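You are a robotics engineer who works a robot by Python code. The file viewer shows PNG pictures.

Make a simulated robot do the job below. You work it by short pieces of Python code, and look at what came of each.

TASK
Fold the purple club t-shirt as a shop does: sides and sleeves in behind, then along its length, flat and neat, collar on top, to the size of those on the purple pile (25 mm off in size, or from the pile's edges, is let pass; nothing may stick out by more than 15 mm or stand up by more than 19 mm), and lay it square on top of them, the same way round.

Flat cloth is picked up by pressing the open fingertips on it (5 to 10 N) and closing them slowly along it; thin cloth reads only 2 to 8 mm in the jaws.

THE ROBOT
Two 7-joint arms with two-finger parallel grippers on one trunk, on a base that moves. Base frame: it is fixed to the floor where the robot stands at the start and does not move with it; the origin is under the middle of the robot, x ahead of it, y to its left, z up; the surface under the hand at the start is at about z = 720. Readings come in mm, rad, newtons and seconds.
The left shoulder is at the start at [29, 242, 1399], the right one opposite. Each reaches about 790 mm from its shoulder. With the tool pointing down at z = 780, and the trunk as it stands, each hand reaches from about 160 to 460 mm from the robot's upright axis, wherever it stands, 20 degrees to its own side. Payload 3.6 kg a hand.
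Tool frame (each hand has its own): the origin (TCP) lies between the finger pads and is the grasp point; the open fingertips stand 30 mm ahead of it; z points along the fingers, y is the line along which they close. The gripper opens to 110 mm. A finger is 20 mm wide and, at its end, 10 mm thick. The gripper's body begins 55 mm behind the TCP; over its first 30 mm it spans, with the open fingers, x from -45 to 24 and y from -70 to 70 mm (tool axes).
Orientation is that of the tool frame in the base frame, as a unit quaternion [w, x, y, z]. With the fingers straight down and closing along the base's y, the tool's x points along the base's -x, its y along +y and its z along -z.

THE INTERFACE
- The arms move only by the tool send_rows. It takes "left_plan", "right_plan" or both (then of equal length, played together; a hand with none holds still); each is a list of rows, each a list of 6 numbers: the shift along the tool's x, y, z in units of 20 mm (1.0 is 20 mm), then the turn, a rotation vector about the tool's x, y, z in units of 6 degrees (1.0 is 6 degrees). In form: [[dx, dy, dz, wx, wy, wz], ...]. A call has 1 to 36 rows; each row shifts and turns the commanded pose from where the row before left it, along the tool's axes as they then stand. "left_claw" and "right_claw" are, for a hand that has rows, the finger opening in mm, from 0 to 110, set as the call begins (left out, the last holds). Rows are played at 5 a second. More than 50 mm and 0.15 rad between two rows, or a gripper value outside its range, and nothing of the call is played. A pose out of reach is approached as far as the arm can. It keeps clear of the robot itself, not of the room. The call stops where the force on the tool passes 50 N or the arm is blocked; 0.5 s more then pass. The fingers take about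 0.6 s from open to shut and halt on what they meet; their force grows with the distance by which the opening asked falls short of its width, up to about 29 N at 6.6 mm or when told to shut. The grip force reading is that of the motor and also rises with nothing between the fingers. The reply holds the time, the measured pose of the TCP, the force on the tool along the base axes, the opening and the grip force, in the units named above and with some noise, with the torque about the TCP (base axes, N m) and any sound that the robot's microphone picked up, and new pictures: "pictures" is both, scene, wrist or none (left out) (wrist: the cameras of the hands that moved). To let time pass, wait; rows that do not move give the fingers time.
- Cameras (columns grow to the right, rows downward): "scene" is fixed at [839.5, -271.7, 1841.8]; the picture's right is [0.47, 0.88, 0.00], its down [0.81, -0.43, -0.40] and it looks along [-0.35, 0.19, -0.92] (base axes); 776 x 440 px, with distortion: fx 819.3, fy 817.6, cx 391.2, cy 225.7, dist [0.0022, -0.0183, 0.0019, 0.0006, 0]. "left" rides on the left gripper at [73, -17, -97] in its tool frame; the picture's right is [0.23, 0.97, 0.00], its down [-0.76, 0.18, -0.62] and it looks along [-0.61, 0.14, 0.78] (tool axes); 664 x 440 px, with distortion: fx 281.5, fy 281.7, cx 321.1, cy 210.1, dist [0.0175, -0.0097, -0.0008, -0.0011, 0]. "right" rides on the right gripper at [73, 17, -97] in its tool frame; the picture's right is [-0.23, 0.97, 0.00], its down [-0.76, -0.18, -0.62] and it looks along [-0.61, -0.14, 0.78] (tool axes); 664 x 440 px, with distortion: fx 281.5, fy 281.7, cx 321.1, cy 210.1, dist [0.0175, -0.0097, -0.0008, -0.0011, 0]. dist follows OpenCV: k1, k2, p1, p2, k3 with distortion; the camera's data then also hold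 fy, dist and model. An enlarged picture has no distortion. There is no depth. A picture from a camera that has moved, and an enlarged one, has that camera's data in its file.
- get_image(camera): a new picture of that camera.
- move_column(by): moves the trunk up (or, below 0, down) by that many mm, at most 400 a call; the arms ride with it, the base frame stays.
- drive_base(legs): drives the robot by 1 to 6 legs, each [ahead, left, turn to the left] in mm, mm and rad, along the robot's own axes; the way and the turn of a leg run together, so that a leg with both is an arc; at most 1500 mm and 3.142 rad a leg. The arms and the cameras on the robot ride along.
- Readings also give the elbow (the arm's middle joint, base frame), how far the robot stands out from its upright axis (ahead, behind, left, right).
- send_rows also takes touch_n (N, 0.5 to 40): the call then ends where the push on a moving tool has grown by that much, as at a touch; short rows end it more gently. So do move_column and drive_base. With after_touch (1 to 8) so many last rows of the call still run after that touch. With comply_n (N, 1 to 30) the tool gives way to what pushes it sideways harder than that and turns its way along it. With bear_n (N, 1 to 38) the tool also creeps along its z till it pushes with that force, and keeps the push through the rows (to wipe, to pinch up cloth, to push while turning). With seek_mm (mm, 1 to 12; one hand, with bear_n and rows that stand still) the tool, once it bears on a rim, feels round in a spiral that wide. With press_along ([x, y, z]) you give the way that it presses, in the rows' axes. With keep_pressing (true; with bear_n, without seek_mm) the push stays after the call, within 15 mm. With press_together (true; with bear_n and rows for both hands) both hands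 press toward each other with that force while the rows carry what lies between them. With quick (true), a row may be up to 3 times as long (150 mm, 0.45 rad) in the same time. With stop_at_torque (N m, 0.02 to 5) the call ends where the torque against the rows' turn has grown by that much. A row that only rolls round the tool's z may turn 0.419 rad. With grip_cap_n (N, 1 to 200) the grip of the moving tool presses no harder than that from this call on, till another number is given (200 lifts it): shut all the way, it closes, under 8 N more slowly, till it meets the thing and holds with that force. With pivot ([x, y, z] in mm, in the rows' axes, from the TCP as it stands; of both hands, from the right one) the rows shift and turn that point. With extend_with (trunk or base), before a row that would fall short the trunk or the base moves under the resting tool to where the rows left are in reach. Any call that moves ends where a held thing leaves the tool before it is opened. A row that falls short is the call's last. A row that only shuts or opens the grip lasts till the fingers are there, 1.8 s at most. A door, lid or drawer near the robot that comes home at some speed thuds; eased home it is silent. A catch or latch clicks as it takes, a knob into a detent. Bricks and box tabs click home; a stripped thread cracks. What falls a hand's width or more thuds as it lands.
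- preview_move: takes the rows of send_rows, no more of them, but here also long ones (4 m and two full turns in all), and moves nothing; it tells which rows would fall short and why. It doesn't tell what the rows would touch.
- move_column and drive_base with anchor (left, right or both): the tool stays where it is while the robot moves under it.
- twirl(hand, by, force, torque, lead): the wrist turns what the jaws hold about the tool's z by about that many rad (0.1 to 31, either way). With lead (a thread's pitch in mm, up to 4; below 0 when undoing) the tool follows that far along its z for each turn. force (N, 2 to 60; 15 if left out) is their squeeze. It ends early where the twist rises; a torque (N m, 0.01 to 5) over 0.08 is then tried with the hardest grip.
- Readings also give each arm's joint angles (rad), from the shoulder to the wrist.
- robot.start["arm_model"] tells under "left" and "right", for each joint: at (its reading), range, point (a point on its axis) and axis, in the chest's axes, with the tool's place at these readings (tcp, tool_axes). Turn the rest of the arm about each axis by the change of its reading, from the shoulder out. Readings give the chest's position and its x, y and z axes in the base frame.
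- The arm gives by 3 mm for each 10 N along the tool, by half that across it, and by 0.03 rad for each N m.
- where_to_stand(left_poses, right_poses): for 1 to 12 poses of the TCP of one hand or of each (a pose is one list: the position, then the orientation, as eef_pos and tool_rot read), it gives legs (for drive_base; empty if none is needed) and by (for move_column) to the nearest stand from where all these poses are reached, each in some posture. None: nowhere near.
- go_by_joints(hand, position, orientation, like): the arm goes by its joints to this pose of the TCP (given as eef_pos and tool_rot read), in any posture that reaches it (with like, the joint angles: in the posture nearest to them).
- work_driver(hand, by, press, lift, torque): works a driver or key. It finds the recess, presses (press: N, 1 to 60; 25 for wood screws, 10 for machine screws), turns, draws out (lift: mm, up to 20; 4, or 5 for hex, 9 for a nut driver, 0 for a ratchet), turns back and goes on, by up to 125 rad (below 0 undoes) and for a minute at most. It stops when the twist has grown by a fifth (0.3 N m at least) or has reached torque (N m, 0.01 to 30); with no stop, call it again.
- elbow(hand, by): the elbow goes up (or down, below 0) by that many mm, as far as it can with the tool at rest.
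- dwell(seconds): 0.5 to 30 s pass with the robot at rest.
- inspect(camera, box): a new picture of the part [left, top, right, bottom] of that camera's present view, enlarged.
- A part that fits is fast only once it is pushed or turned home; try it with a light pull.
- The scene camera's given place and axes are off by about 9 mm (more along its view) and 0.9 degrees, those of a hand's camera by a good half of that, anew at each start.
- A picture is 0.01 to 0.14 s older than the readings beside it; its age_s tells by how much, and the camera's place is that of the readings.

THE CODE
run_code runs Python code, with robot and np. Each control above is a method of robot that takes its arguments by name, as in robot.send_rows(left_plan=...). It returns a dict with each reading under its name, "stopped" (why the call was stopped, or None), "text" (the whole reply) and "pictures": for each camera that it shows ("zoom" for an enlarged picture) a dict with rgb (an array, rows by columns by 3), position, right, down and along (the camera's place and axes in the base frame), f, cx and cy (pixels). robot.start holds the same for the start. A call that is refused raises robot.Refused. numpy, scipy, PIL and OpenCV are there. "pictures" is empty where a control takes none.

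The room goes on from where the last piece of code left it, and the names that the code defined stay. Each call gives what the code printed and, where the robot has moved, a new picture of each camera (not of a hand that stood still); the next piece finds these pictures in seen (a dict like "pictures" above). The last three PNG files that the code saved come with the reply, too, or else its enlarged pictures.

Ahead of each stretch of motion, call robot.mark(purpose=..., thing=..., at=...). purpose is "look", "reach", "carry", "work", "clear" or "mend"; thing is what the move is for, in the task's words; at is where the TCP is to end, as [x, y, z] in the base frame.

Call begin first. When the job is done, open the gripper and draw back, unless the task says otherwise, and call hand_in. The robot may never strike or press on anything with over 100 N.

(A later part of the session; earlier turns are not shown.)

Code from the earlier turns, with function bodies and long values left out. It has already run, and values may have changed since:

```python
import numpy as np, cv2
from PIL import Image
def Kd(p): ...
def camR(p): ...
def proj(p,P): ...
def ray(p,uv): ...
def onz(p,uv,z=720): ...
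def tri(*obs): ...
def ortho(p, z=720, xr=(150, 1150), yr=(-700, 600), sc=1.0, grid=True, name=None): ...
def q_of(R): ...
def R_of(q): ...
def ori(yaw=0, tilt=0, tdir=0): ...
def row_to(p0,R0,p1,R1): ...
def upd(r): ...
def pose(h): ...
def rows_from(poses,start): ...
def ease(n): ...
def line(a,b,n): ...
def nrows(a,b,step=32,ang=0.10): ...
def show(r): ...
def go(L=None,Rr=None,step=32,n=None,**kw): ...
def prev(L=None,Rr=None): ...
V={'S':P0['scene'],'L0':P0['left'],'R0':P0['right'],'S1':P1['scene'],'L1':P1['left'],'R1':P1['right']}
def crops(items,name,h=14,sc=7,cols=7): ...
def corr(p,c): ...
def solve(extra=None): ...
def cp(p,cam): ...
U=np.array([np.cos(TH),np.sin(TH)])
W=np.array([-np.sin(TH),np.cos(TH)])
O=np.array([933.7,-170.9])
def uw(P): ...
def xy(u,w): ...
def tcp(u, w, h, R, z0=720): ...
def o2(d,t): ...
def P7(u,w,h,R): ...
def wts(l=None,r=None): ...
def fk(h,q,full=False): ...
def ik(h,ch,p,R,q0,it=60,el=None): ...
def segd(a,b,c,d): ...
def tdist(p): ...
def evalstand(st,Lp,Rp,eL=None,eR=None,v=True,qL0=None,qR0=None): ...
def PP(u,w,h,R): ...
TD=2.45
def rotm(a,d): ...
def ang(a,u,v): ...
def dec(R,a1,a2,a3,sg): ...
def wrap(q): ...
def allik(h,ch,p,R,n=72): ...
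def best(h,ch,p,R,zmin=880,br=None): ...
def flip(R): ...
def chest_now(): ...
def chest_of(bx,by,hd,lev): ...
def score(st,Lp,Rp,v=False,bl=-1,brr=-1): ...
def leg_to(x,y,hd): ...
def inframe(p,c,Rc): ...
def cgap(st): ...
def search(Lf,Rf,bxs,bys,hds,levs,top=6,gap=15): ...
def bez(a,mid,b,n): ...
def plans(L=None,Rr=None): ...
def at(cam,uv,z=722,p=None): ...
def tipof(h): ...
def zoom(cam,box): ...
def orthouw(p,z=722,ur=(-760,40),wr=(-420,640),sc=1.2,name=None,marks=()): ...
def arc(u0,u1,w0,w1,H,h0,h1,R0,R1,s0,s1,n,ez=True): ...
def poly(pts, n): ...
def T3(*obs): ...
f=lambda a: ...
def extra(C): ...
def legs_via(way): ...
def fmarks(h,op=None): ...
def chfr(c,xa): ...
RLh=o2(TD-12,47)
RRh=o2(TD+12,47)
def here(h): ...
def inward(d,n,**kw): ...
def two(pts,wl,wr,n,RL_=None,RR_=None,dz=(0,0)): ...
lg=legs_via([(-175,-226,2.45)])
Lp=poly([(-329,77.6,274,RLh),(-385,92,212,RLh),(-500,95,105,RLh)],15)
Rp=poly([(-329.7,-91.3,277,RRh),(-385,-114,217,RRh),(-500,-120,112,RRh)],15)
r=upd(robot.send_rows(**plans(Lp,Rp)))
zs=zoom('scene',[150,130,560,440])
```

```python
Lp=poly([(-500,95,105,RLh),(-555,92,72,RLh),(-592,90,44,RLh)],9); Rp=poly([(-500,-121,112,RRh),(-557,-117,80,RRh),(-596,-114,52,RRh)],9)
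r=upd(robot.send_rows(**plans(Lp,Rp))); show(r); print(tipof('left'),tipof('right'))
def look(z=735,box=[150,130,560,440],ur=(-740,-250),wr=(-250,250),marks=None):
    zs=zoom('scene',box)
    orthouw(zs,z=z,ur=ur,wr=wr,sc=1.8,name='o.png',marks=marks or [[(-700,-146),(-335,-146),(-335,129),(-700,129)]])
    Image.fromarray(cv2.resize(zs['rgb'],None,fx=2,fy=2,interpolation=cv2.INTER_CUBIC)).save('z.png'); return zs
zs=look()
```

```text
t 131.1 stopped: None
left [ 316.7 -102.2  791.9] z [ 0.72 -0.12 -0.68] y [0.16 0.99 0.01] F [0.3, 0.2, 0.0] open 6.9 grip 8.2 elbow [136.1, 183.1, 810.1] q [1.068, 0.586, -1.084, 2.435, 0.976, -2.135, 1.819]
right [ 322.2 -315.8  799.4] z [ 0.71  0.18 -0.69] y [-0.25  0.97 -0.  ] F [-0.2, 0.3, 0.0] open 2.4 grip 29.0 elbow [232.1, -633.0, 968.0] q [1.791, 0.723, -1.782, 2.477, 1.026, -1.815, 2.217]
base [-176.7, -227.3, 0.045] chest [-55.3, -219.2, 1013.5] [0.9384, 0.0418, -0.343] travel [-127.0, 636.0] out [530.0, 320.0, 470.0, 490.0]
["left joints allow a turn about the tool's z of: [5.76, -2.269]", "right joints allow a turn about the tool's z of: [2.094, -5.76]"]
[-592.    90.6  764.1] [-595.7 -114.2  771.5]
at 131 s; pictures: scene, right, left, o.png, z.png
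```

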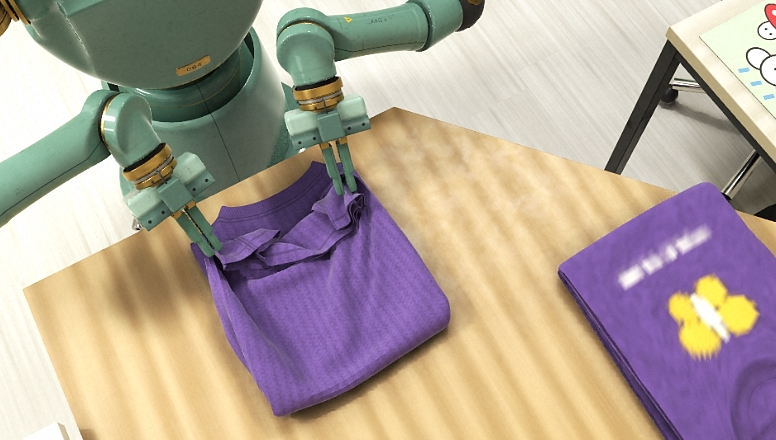

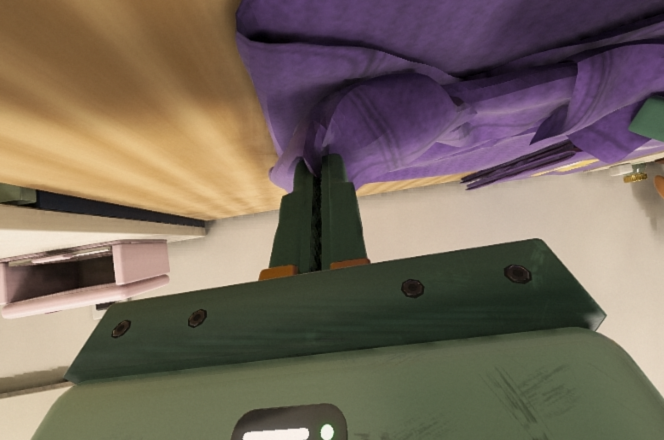

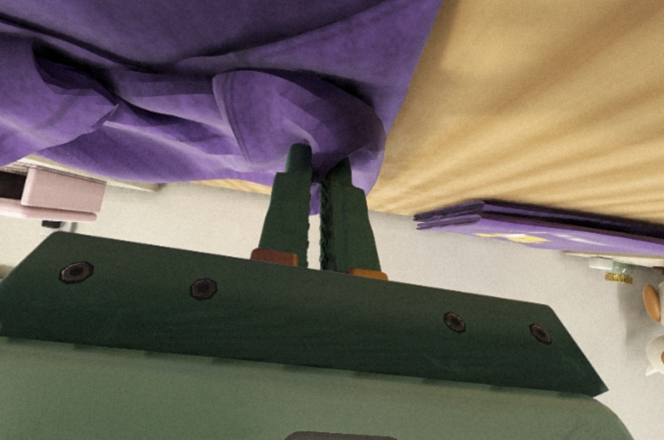

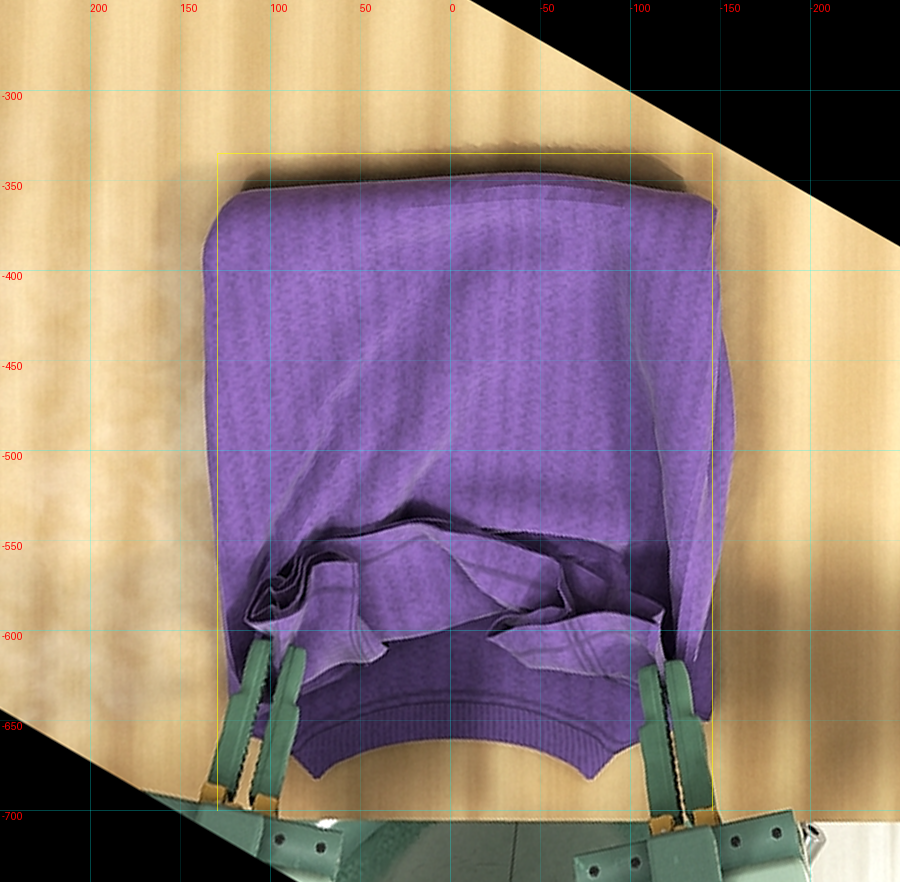

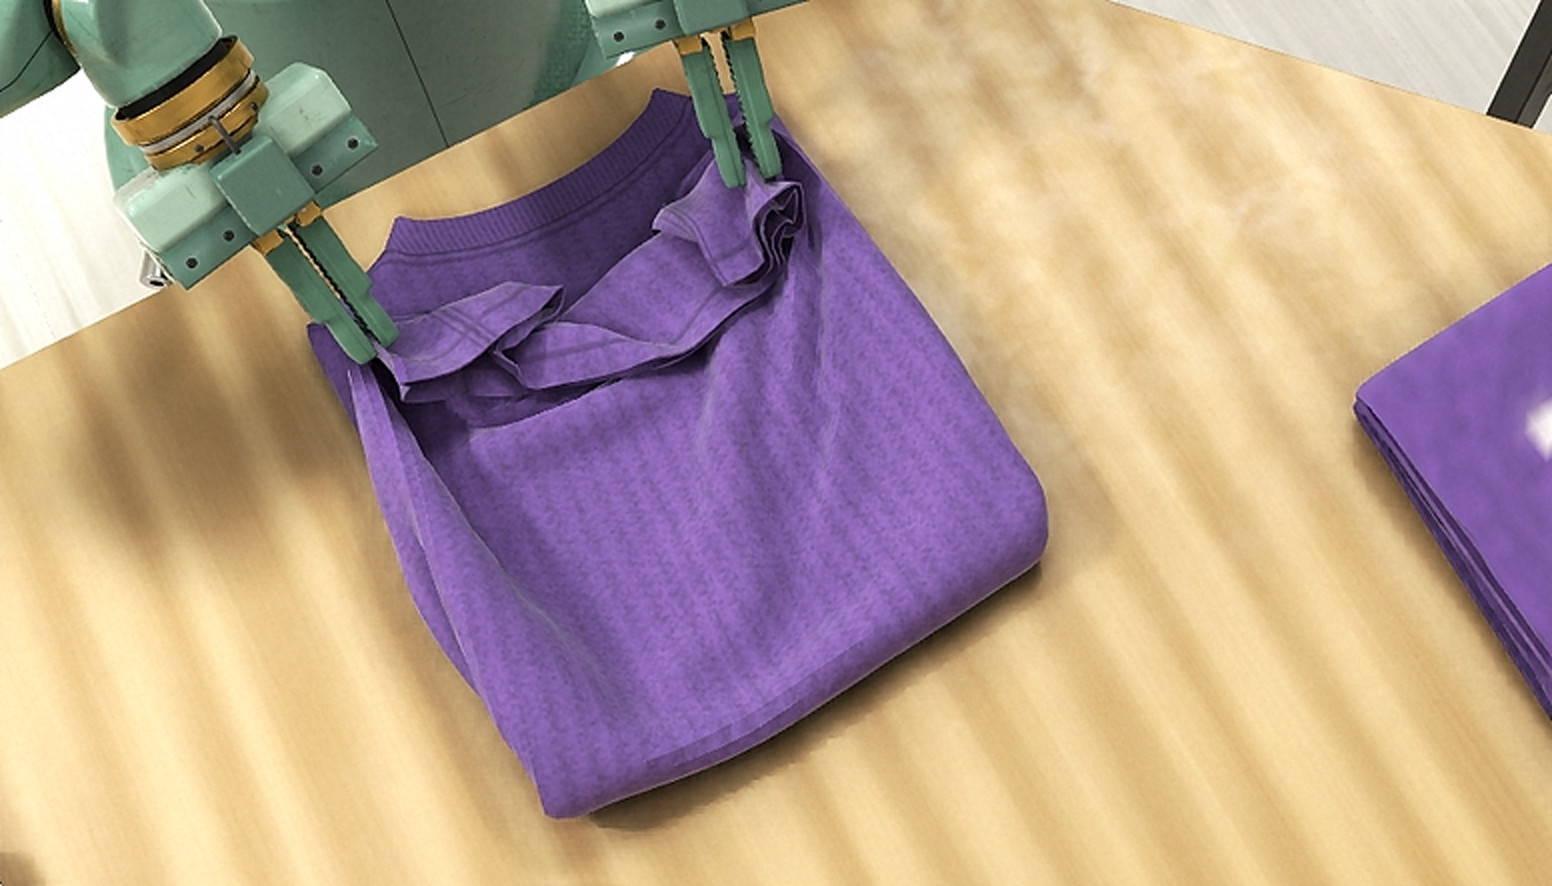

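```python
Lp=poly([(-592,90.6,44,RLh),(-584,90,28,RLh)],3); Rp=poly([(-596,-114,52,RRh),(-586,-114,32,RRh)],3)
r=upd(robot.send_rows(**plans(Lp,Rp)))
robot.mark(purpose='clear',thing='hem of the purple t-shirt',at=[350,-90,830])
RLv=o2(TD,20); RRv=o2(TD,20)
Lp=poly([(-584,90,28,RLh),(-585,100,30,RLh)],3)+poly([(-585,100,30,RLh),(-590,104,60,o2(TD-10,42)),(-530,104,95,RLv)],9)
Rp=poly([(-586,-114,32,RRh),(-587,-118,34,RRh)],3)+poly([(-587,-118,34,RRh),(-590,-120,62,o2(TD+10,42)),(-530,-116,95,RRv)],9)
pl=plans(Lp,Rp); t=robot.preview_move(**pl)['text']; print(t)
if 'every row' in t:
    r=upd(robot.send_rows(**pl,left_claw=44,right_claw=44)); show(r); print(tipof('left'),tipof('right'))
zs=look()
```

```text
every row is in reach
t 135.6 stopped: None
left [389.1 -90.9 846. ] z [ 0.34  0.01 -0.94] y [-0.04  1.   -0.  ] F [-0.2, 0.2, -0.1] open 43.8 grip 0.0 elbow [220.0, 151.2, 908.0] q [1.522, 0.457, -1.033, 1.932, 1.915, -2.438, 2.121]
right [ 399.9 -310.3  846.9] z [ 0.34  0.01 -0.94] y [-0.04  1.    0.  ] F [-0.2, -0.1, 0.2] open 43.8 grip 0.1 elbow [255.9, -592.2, 1036.2] q [2.032, 0.572, -1.644, 1.93, 1.854, -1.751, 1.925]
base [-176.7, -227.3, 0.047] chest [-55.5, -219.1, 1013.9] [0.9386, 0.0418, -0.3425] travel [-127.0, 636.0] out [600.0, 320.0, 430.0, 440.0]
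["left joints allow a turn about the tool's z of: [5.236, -0.873]", "right joints allow a turn about the tool's z of: [1.047, -5.061]"]
[-530.3  103.2  814.4] [-529.  -116.4  815.3]
at 136 s; pictures: scene, right, left, o.png, z.png
```

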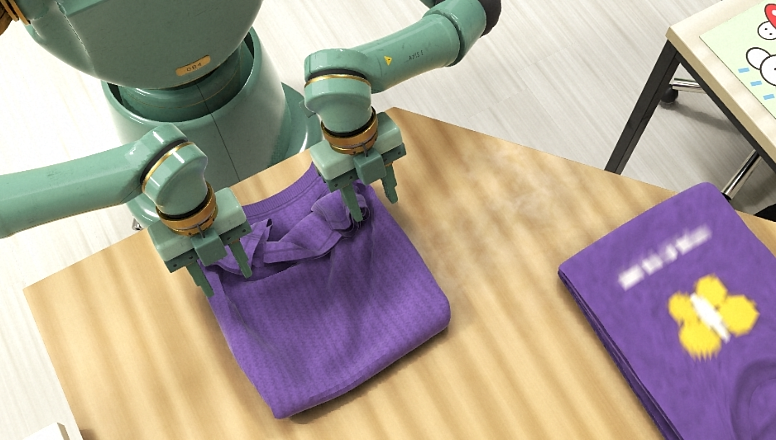

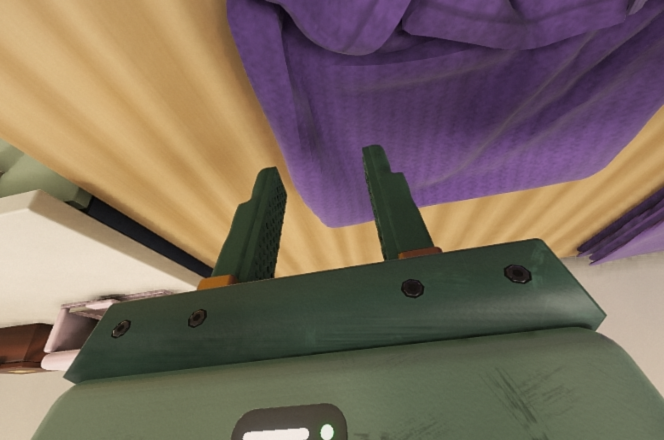

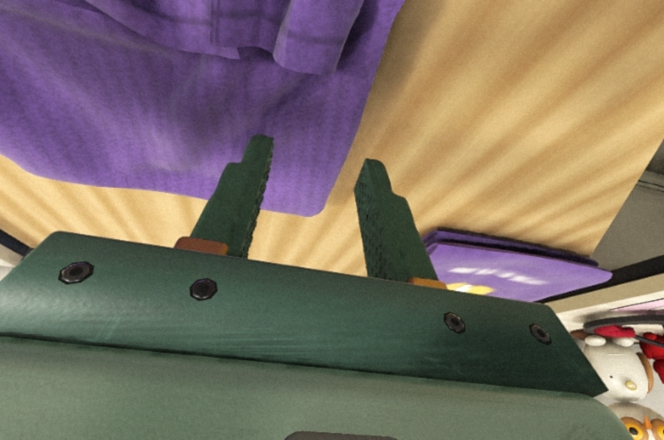

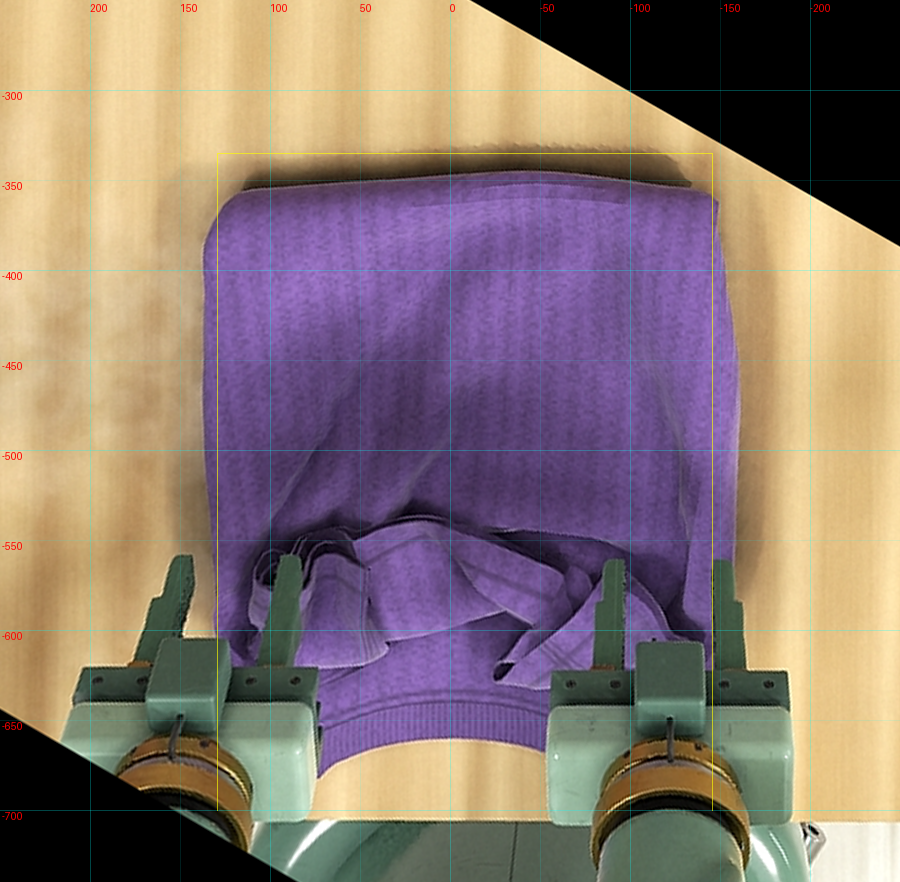

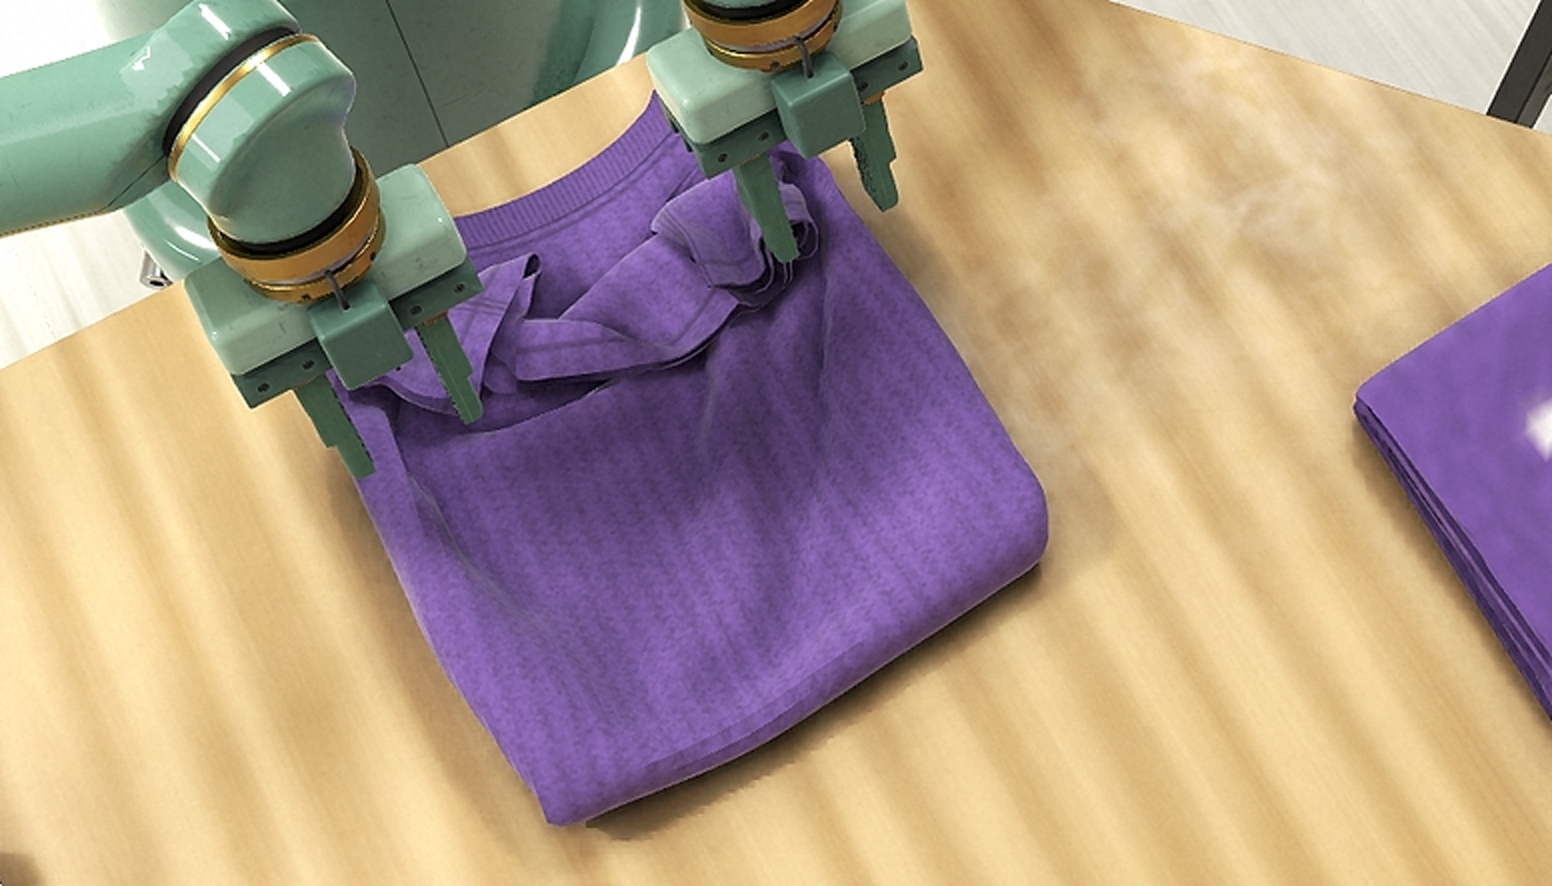

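```python
P20=dict(seen)
def og(p,z,ur,wr,sc):
    us=np.arange(ur[1],ur[0],-1/sc); ws=np.arange(wr[1],wr[0],-1/sc)
    A,B=np.meshgrid(us,ws,indexing='ij'); XY=O+A.reshape(-1,1)*U+B.reshape(-1,1)*W
    uv=proj(p,np.c_[XY,np.full(len(XY),z)]).astype(np.float32).reshape(*A.shape,2)
    g=p['rgb'].astype(np.float32).mean(2)
    im=cv2.remap(g,uv[...,0],uv[...,1],cv2.INTER_LINEAR)
    ok=(uv[...,0]>1)&(uv[...,1]>1)&(uv[...,0]<g.shape[1]-2)&(uv[...,1]<g.shape[0]-2)
    return im,ok
def mosaic(ps,z,ur,wr,sc):
    out=None
    for p in ps:
        im,ok=og(p,z,ur,wr,sc); im=np.log(im+8); okf=ok.astype(np.float32)
        hp=cv2.GaussianBlur(im*okf,(0,0),0.5*sc)/(cv2.GaussianBlur(okf,(0,0),0.5*sc)+1e-6)-cv2.GaussianBlur(im*okf,(0,0),2.5*sc)/(cv2.GaussianBlur(okf,(0,0),2.5*sc)+1e-6)
        hp=np.clip(hp,-0.04,0.04)
        out=np.where(ok,hp,0 if out is None else out)
    return out.astype(np.float32)
def stereo(pa,pb,ur,wr,z=745,sc=2,hw=11,srch=32,step=20,thr=0.42):
    ur2=(ur[0]-srch-hw,ur[1]+srch+hw); wr2=(wr[0]-srch-hw,wr[1]+srch+hw)
    a=mosaic(pa,z,ur2,wr2,sc); b=mosaic(pb,z,ur2,wr2,sc); out=[]
    for u in np.arange(ur[1],ur[0]-1,-step):
        for w in np.arange(wr[1],wr[0]-1,-step):
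            i=int((ur2[1]-u)*sc); j=int((wr2[1]-w)*sc); h=hw*sc; s=srch*sc
            t=a[i-h:i+h,j-h:j+h]; 
            if t.std()<1e-4 or (t==0).mean()>0.1: continue
            m=cv2.matchTemplate(b[i-h-s:i+h+s,j-h-s:j+h+s],t,cv2.TM_CCOEFF_NORMED)
            X=np.r_[xy(u,w),z]; ca=pa[0]['position']; cb=pb[0]['position']
            e=uw(X+(X-cb)/(cb[2]-z))-uw(X+(X-ca)/(ca[2]-z)); e/=np.linalg.norm(e)
            du,dw=np.meshgrid(-(np.arange(m.shape[0])-s)/sc,-(np.arange(m.shape[1])-s)/sc,indexing='ij')
            m=np.where(np.abs(du*e[1]-dw*e[0])<7,np.nan_to_num(m),-1)
            k=np.unravel_index(np.argmax(m),m.shape)
            if m[k]<thr: continue
            Y=np.r_[xy(u+du[k],w+dw[k]),z]
            P,_=tri((pa[0],proj(pa[0],X)[0]),(pb[0],proj(pb[0],Y)[0]))
            out.append((u,w,P[2],m[k],du[k]*e[1]-dw[k]*e[0]))
    return np.array(out)
def table(res,ur,wr,step=20,z0=720):
    D={}
    for o in res:
        for u,w,z,m,_ in o:
            if (u,w) not in D or m>D[(u,w)][1]: D[(u,w)]=(z,m)
    ws=np.arange(wr[1],wr[0]-1,-step); print('u\\w  '+''.join('%5d'%w for w in ws))
    for u in np.arange(ur[1],ur[0]-1,-step): print('%5d'%u+''.join('%5.0f'%(D[(u,w)][0]-z0) if (u,w) in D else '    .' for w in ws))
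SA=[zoom('scene',b) for b in ([190,190,350,320],[300,170,460,300],[220,290,380,430],[310,260,470,390])]
HL=[zoom('left',b) for b in ([0,0,260,220],[160,0,420,220])]; HR=[zoom('right',b) for b in ([220,0,480,230],[400,0,664,220])]
ur=(-600,-360);wr=(-150,130)
ra=stereo(SA,HL,ur,wr); rb=stereo(SA,HR,ur,wr)
table([ra],ur,wr); table([rb],ur,wr); print(np.median(ra[:,4]),np.median(rb[:,4]))
```

```text
u\w    130  110   90   70   50   30   10  -10  -30  -50  -70  -90 -110 -130 -150
 -360   27   27   27    .    .    .    .    .    .    .    .    .    .    .   34
 -380   30   23    .    .    .    .    .   16   30    .   23    .    .    .    .
 -400   37   36    .    .    .    .    .    .   39   19    8    .    .    .    .
 -420   37   36   27    .    .   37   18   26   37   16   16    .    .    .    .
 -440   36   35   25    .    .   18    .   41    .   16   16    3    .    .    .
 -460   37   11   26    .   36    .   31    .   16   16   17   16    .    .   33
 -480   36   30   28   22   22    .   32   38   16   16   17   17    .    .   29
 -500   36   30   30   22   26    .    .   16   16   16   17   19   20   28    .
 -520   46   34   44   23  -13   -1    .   49    .   47   -3    .   44   34    .
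 -540   36   36    .    .    .    3    .    .    9    4   20   32    .    .    .
 -560    .  -20    .   -8  -13   28    8    .   27   44   46    .    .    .    .
 -580    .  -14    .   28   26   39   44   53    .    .    .    .    .    .    .
 -600  -17   39   38    .   61    .    .    .    .    .    .    .    .    .    .
u\w    130  110   90   70   50   30   10  -10  -30  -50  -70  -90 -110 -130 -150
 -360   36   32   32   31   31   30    .    .   28    .    .    .   36    .   36
 -380   37   36    .   39    .    .    .   21    8    .    .   18    .   38    .
 -400   37   42    .   16   31   27    .    .   18   25    .    .   22   34    .
 -420   40   42    .    .   29   37   12    .   13   22    .    9   27    .    .
 -440   34    .    .   30   39   23    .   34   13   22    .    .   39    .    .
 -460   41    .   33   19   27   10    .   20   22   22   22   40   44   40    .
 -480    .    .   33    .    .    .    .    .   22   22   23   23   23    .   45
 -500   16    .    .   29   40    .    .   23   22   22   23   25   25   36   34
 -520    3    .   -2    .    .    .    .   39   49   50    .   47   26   26    5
 -540    .    2   21    .    .    .    .    .   35   36   36   35   32   -5   40
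 -560    .  377  364   38    .    .   31   44   44   41    .    .    .   25    .
 -580    .    .    .    .    .    .   50    .   46   43   55    .    .   -9    .
 -600    .    .    .    .    .    .    .    .  -23   35    .   37    .    .    .
-2.449088402950401 -2.973568131742433
at 136 s; pictures: 289_zoom.png, 290_zoom.png, 291_zoom.png
```

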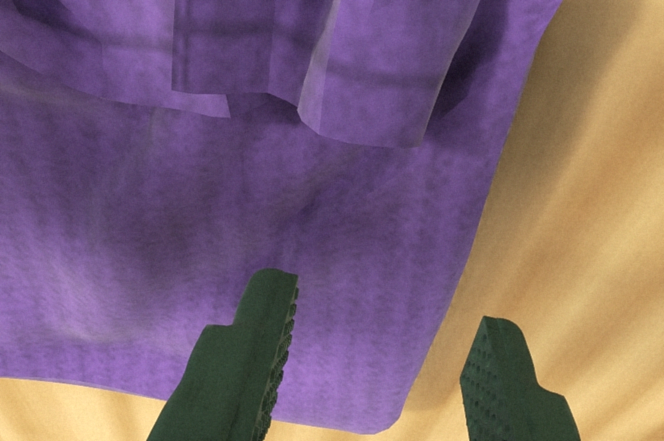

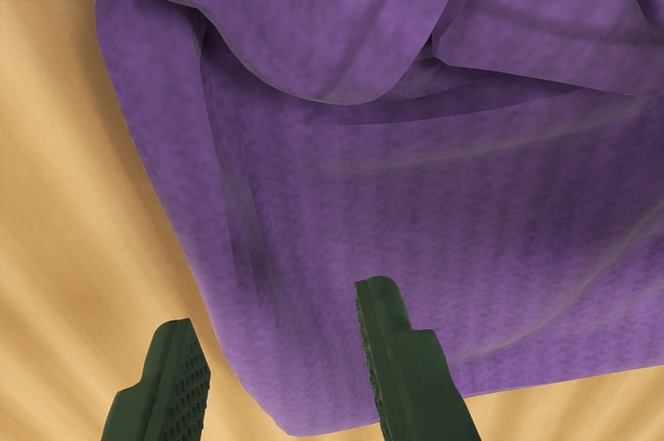

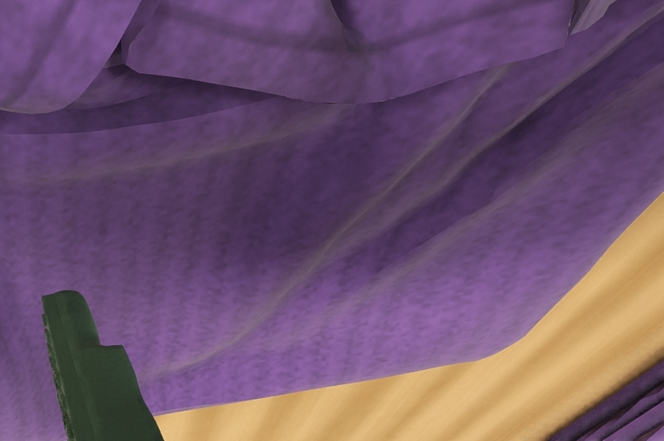

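```python
RV=o2(TD,-5)
Lp=poly([here('left'),(-508,70,60,o2(TD,5)),(-512,68,30,RV)],7); Rp=poly([here('right'),(-508,-80,60,o2(TD,5)),(-512,-78,28,RV)],7)
Lq=poly([(-512,68,30,RV),(-590,68,28,RV),(-660,68,25,RV)],14); Rq=poly([(-512,-78,28,RV),(-590,-78,27,RV),(-660,-78,25,RV)],14)
t=robot.preview_move(**plans(Lp+Lq,Rp+Rq))['text']; print(t)
```

```text
every row is in reach
at 136 s; pictures: scene
```

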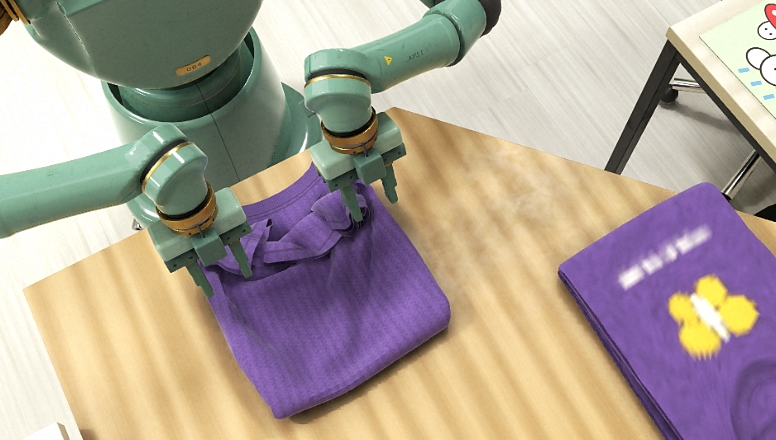

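```python
robot.mark(purpose='work',thing='stroke the hem of the purple t-shirt out flat',at=[float(v) for v in Lq[-1][0]])
r=upd(robot.send_rows(**plans(Lp+Lq,Rp+Rq),left_claw=60,right_claw=60)); show(r); print(tipof('left'),tipof('right'))
zs=look()
```

```text
t 140.3 stopped: None
left [ 274.2 -131.   776.3] z [-0.09 -0.01 -1.  ] y [-0.04  1.   -0.01] F [0.0, 0.4, 0.0] open 59.8 grip 0.1 elbow [219.2, 141.9, 896.0] q [1.496, 0.436, -1.241, 2.002, 2.241, -2.353, 2.358]
right [ 280.2 -277.   775.2] z [-0.09  0.   -1.  ] y [-0.04  1.    0.01] F [0.2, -0.1, -0.1] open 59.8 grip 0.1 elbow [268.9, -561.9, 1010.0] q [1.943, 0.469, -1.737, 2.002, 2.131, -1.702, 2.042]
base [-176.7, -227.3, 0.047] chest [-55.5, -219.1, 1014.2] [0.9387, 0.0418, -0.3421] travel [-127.0, 636.0] out [540.0, 320.0, 420.0, 420.0]
["left joints allow a turn about the tool's z of: [5.585, -1.745]", "right joints allow a turn about the tool's z of: [1.745, -5.585]"]
[-659.8   67.9  745.5] [-660.1  -77.9  744.4]
at 140 s; pictures: scene, right, left, o.png, z.png
```

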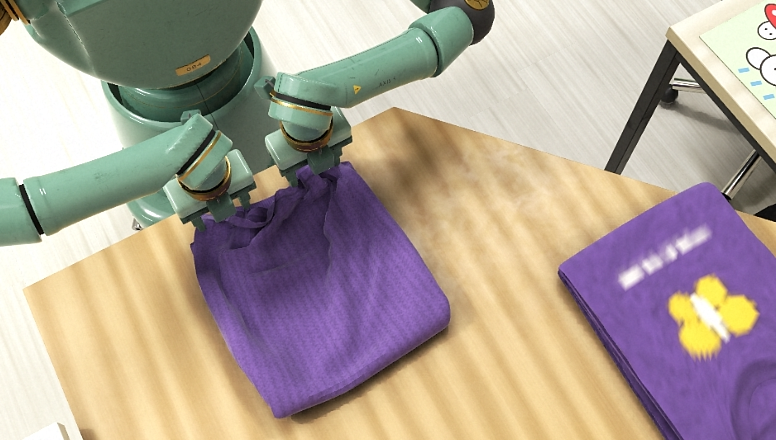

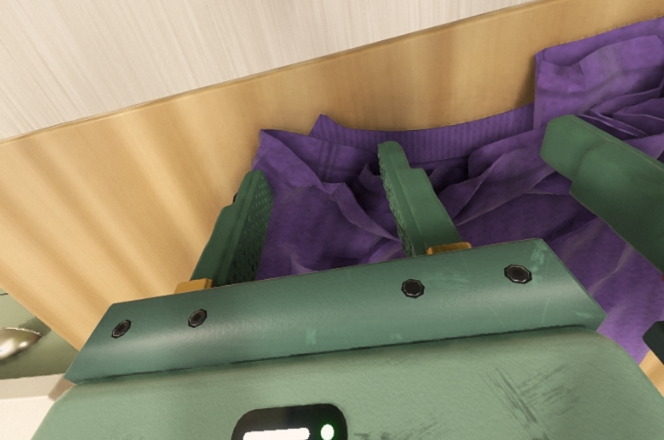

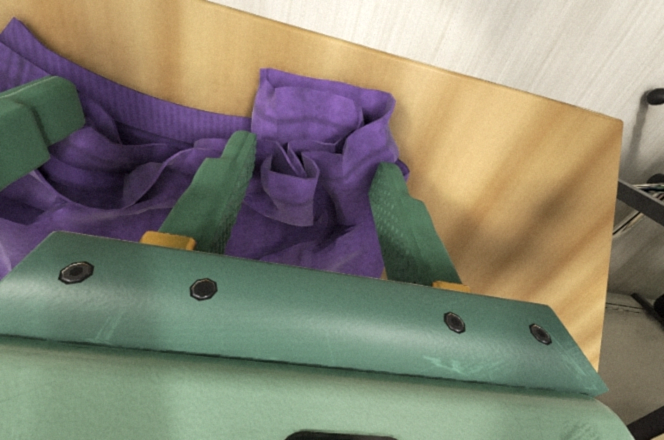

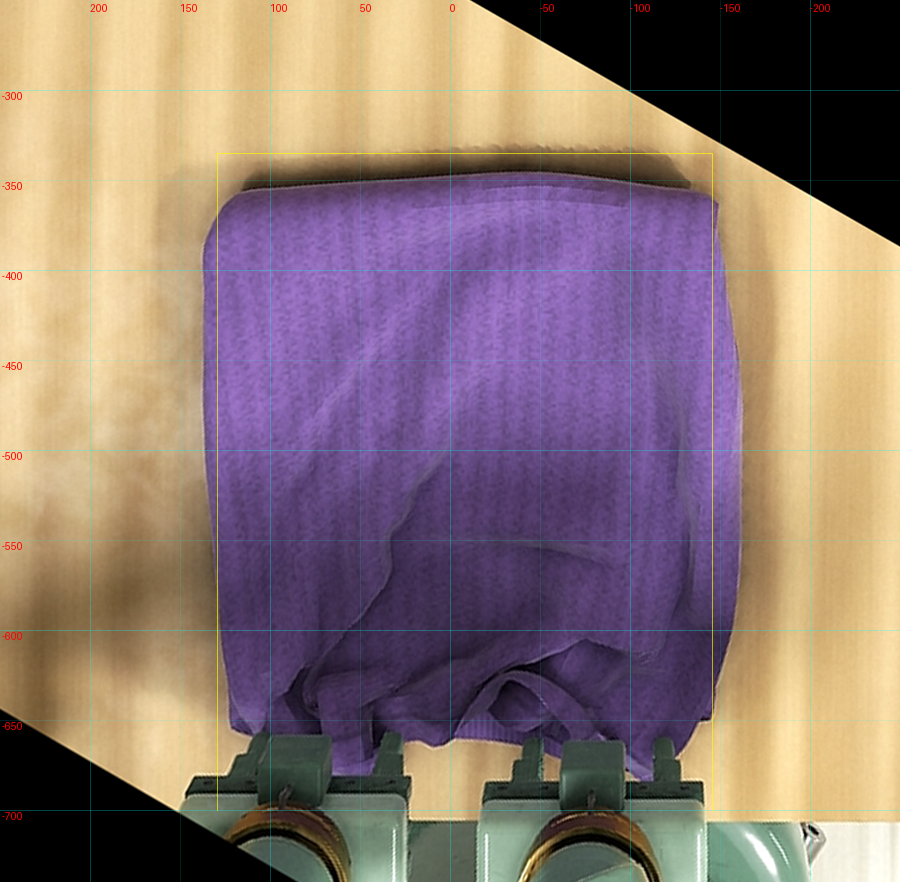

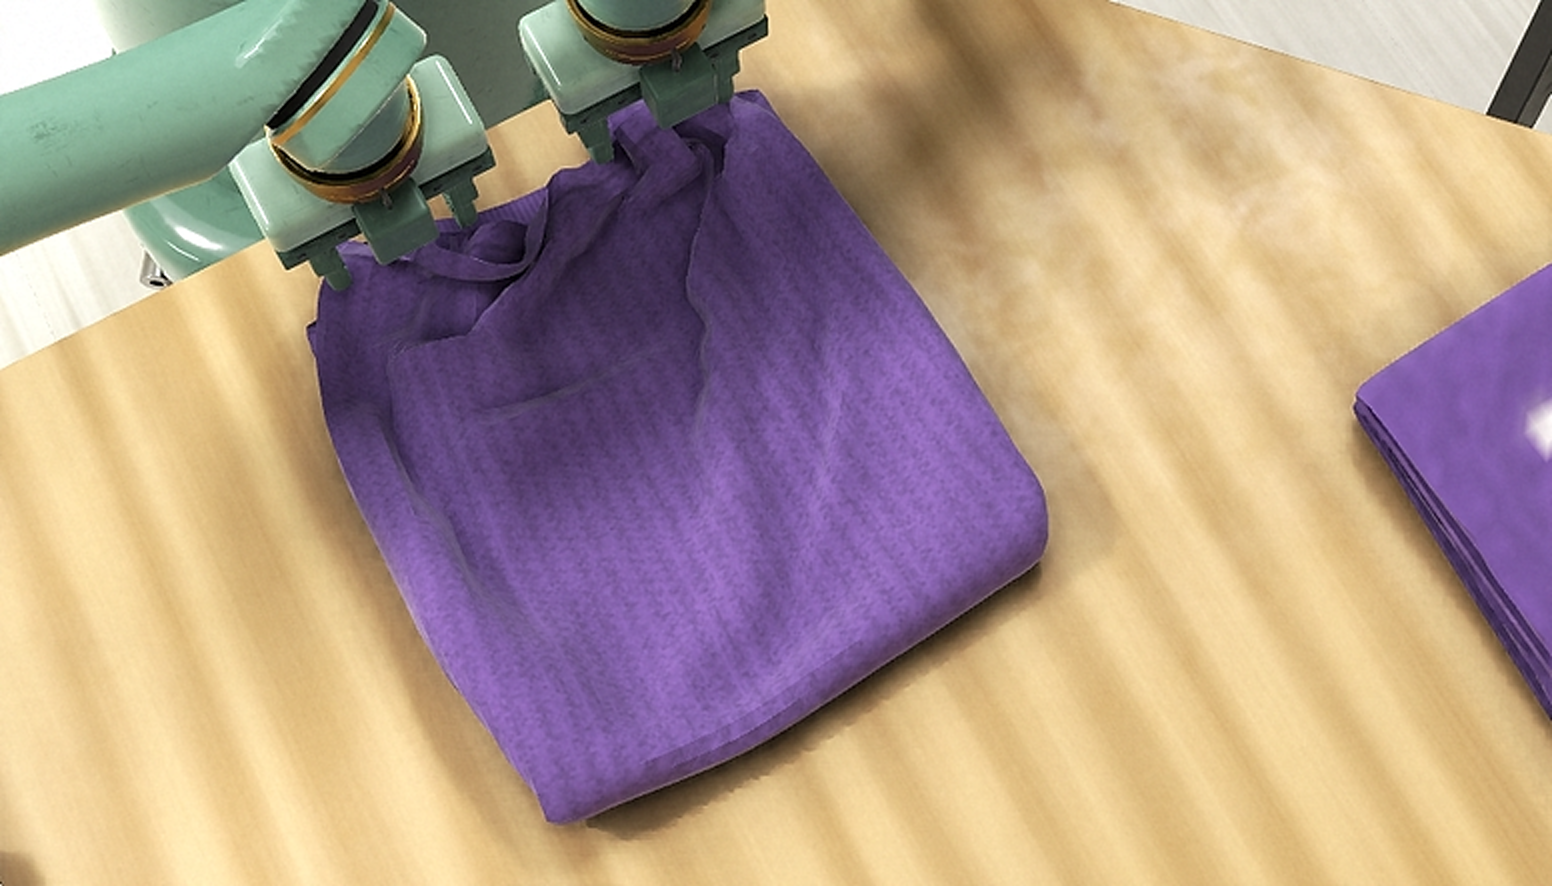

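```python
Lq=poly([(-660,68,25,RV),(-690,72,21,RV),(-716,78,19,RV)],7)+poly([(-716,78,19,RV),(-728,95,55,RV),(-725,135,105,o2(TD,5))],7)
Rq=poly([(-660,-78,25,RV),(-690,-80,21,RV),(-716,-84,19,RV)],7)+poly([(-716,-84,19,RV),(-728,-100,55,RV),(-725,-145,105,o2(TD,5))],7)
pl=plans(Lq,Rq); t=robot.preview_move(**pl)['text']; print(t)
if 'every row' in t:
    r=upd(robot.send_rows(**pl)); show(r); print(tipof('left'),tipof('right'))
zs=look()
```

```text
every row is in reach
t 143.7 stopped: None
left [200.3 -67.5 856.4] z [ 0.08  0.01 -1.  ] y [-0.04  1.    0.01] F [-0.2, 0.3, 0.0] open 59.8 grip 0.0 elbow [201.1, 212.9, 982.9] q [1.799, 0.695, -1.274, 2.475, 2.417, -2.262, 2.571]
right [ 212.5 -346.7  856.1] z [ 0.09  0.01 -1.  ] y [-0.04  1.    0.  ] F [0.2, 0.2, -0.3] open 59.8 grip 0.1 elbow [225.0, -634.0, 1077.0] q [2.22, 0.724, -1.696, 2.48, 2.218, -1.752, 2.285]
base [-176.7, -227.3, 0.047] chest [-55.0, -218.9, 1012.8] [0.9381, 0.0418, -0.3439] travel [-127.0, 636.0] out [460.0, 320.0, 490.0, 490.0]
["left joints allow a turn about the tool's z of: [5.934, -1.222]", "right joints allow a turn about the tool's z of: [1.222, -5.934]"]
[-725.8  134.8  825.6] [-725.4 -144.7  825.3]
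at 144 s; pictures: scene, right, left, o.png, z.png
```

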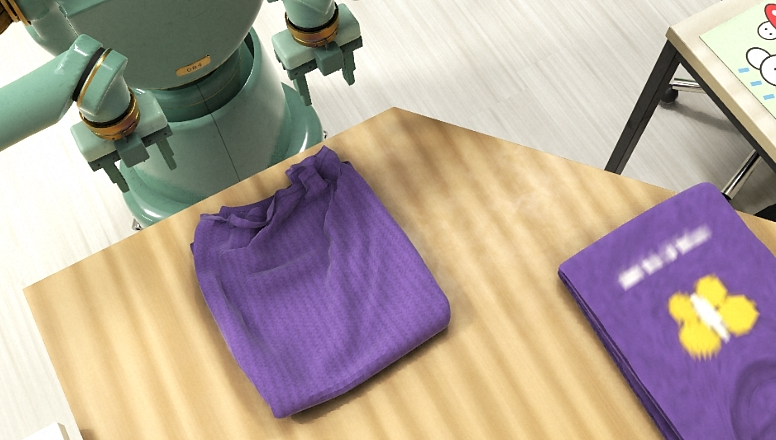

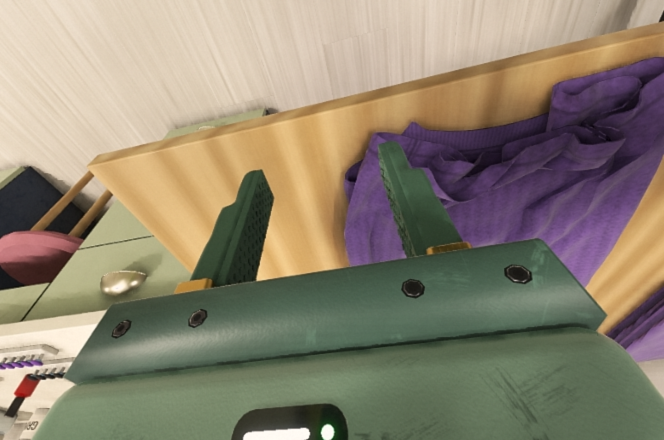

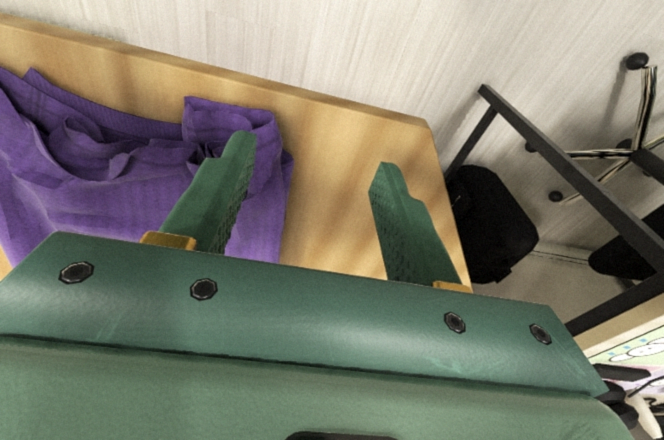

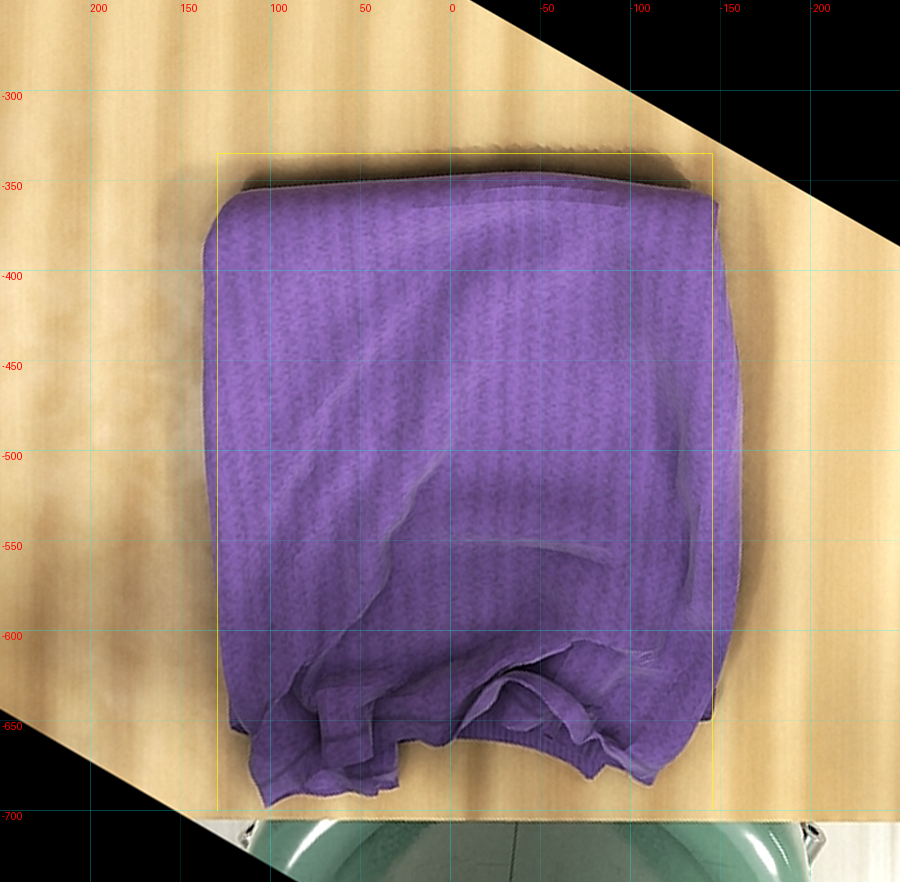

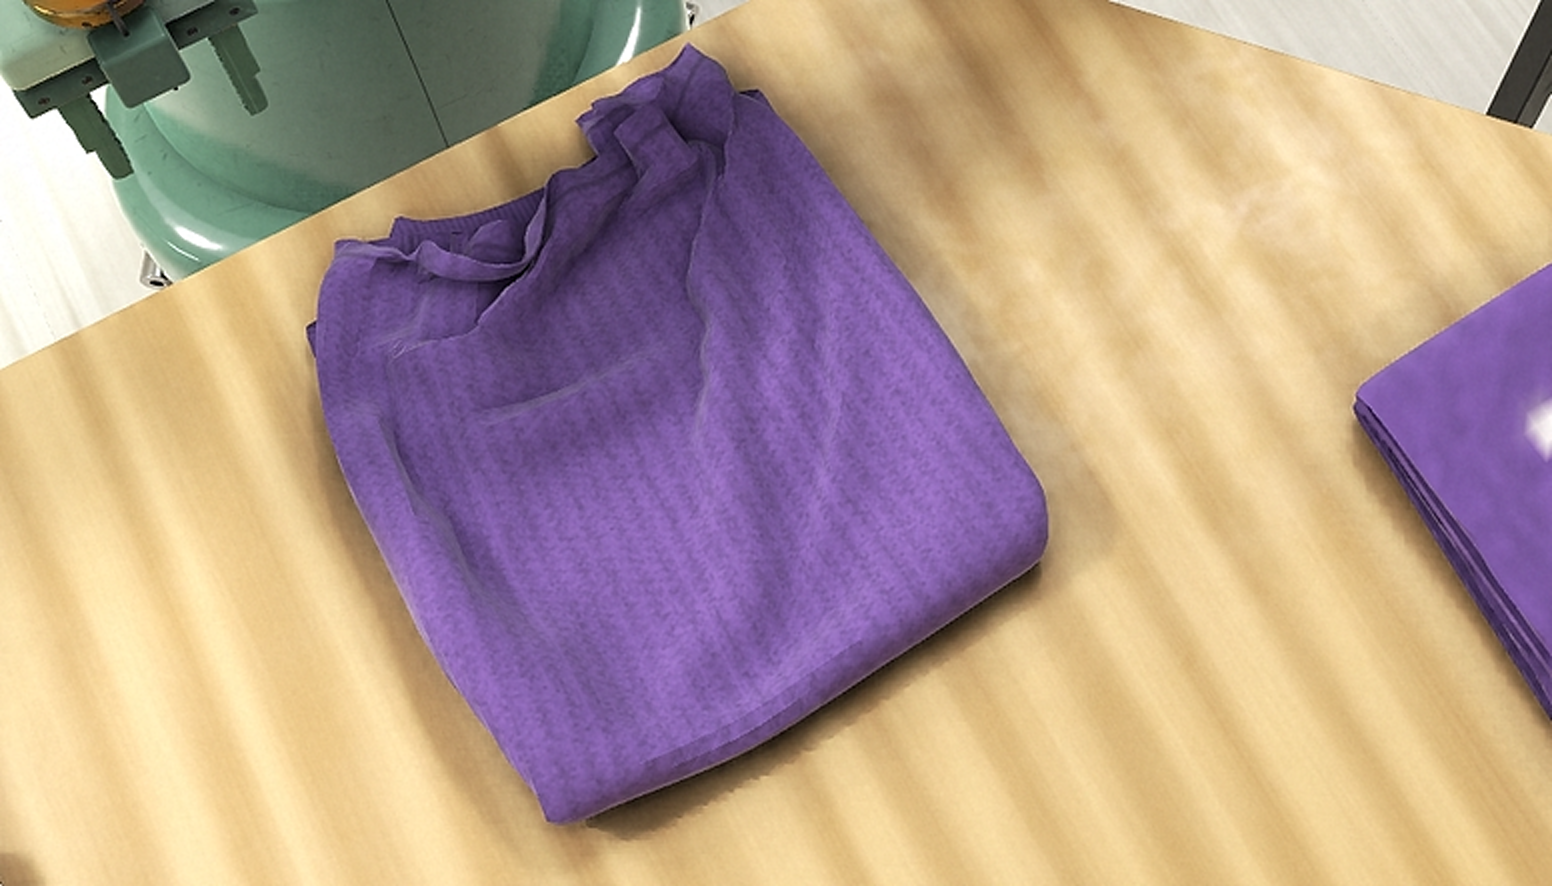

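```python
P21=dict(seen)
V['s21']=zoom('scene',[185,135,365,275]); V['r21']=zoom('right',[335,45,664,240]); V['l21']=zoom('left',[0,55,305,240])
def sv(k,f=1.8,g=0.75): Image.fromarray(cv2.resize((255*(V[k]['rgb']/255.)**g).astype(np.uint8),None,fx=f,fy=f,interpolation=cv2.INTER_CUBIC)).save(k+'.png')
for k in ('s21','r21','l21'): sv(k)
```

```text
at 144 s; pictures: s21.png, r21.png, l21.png
```

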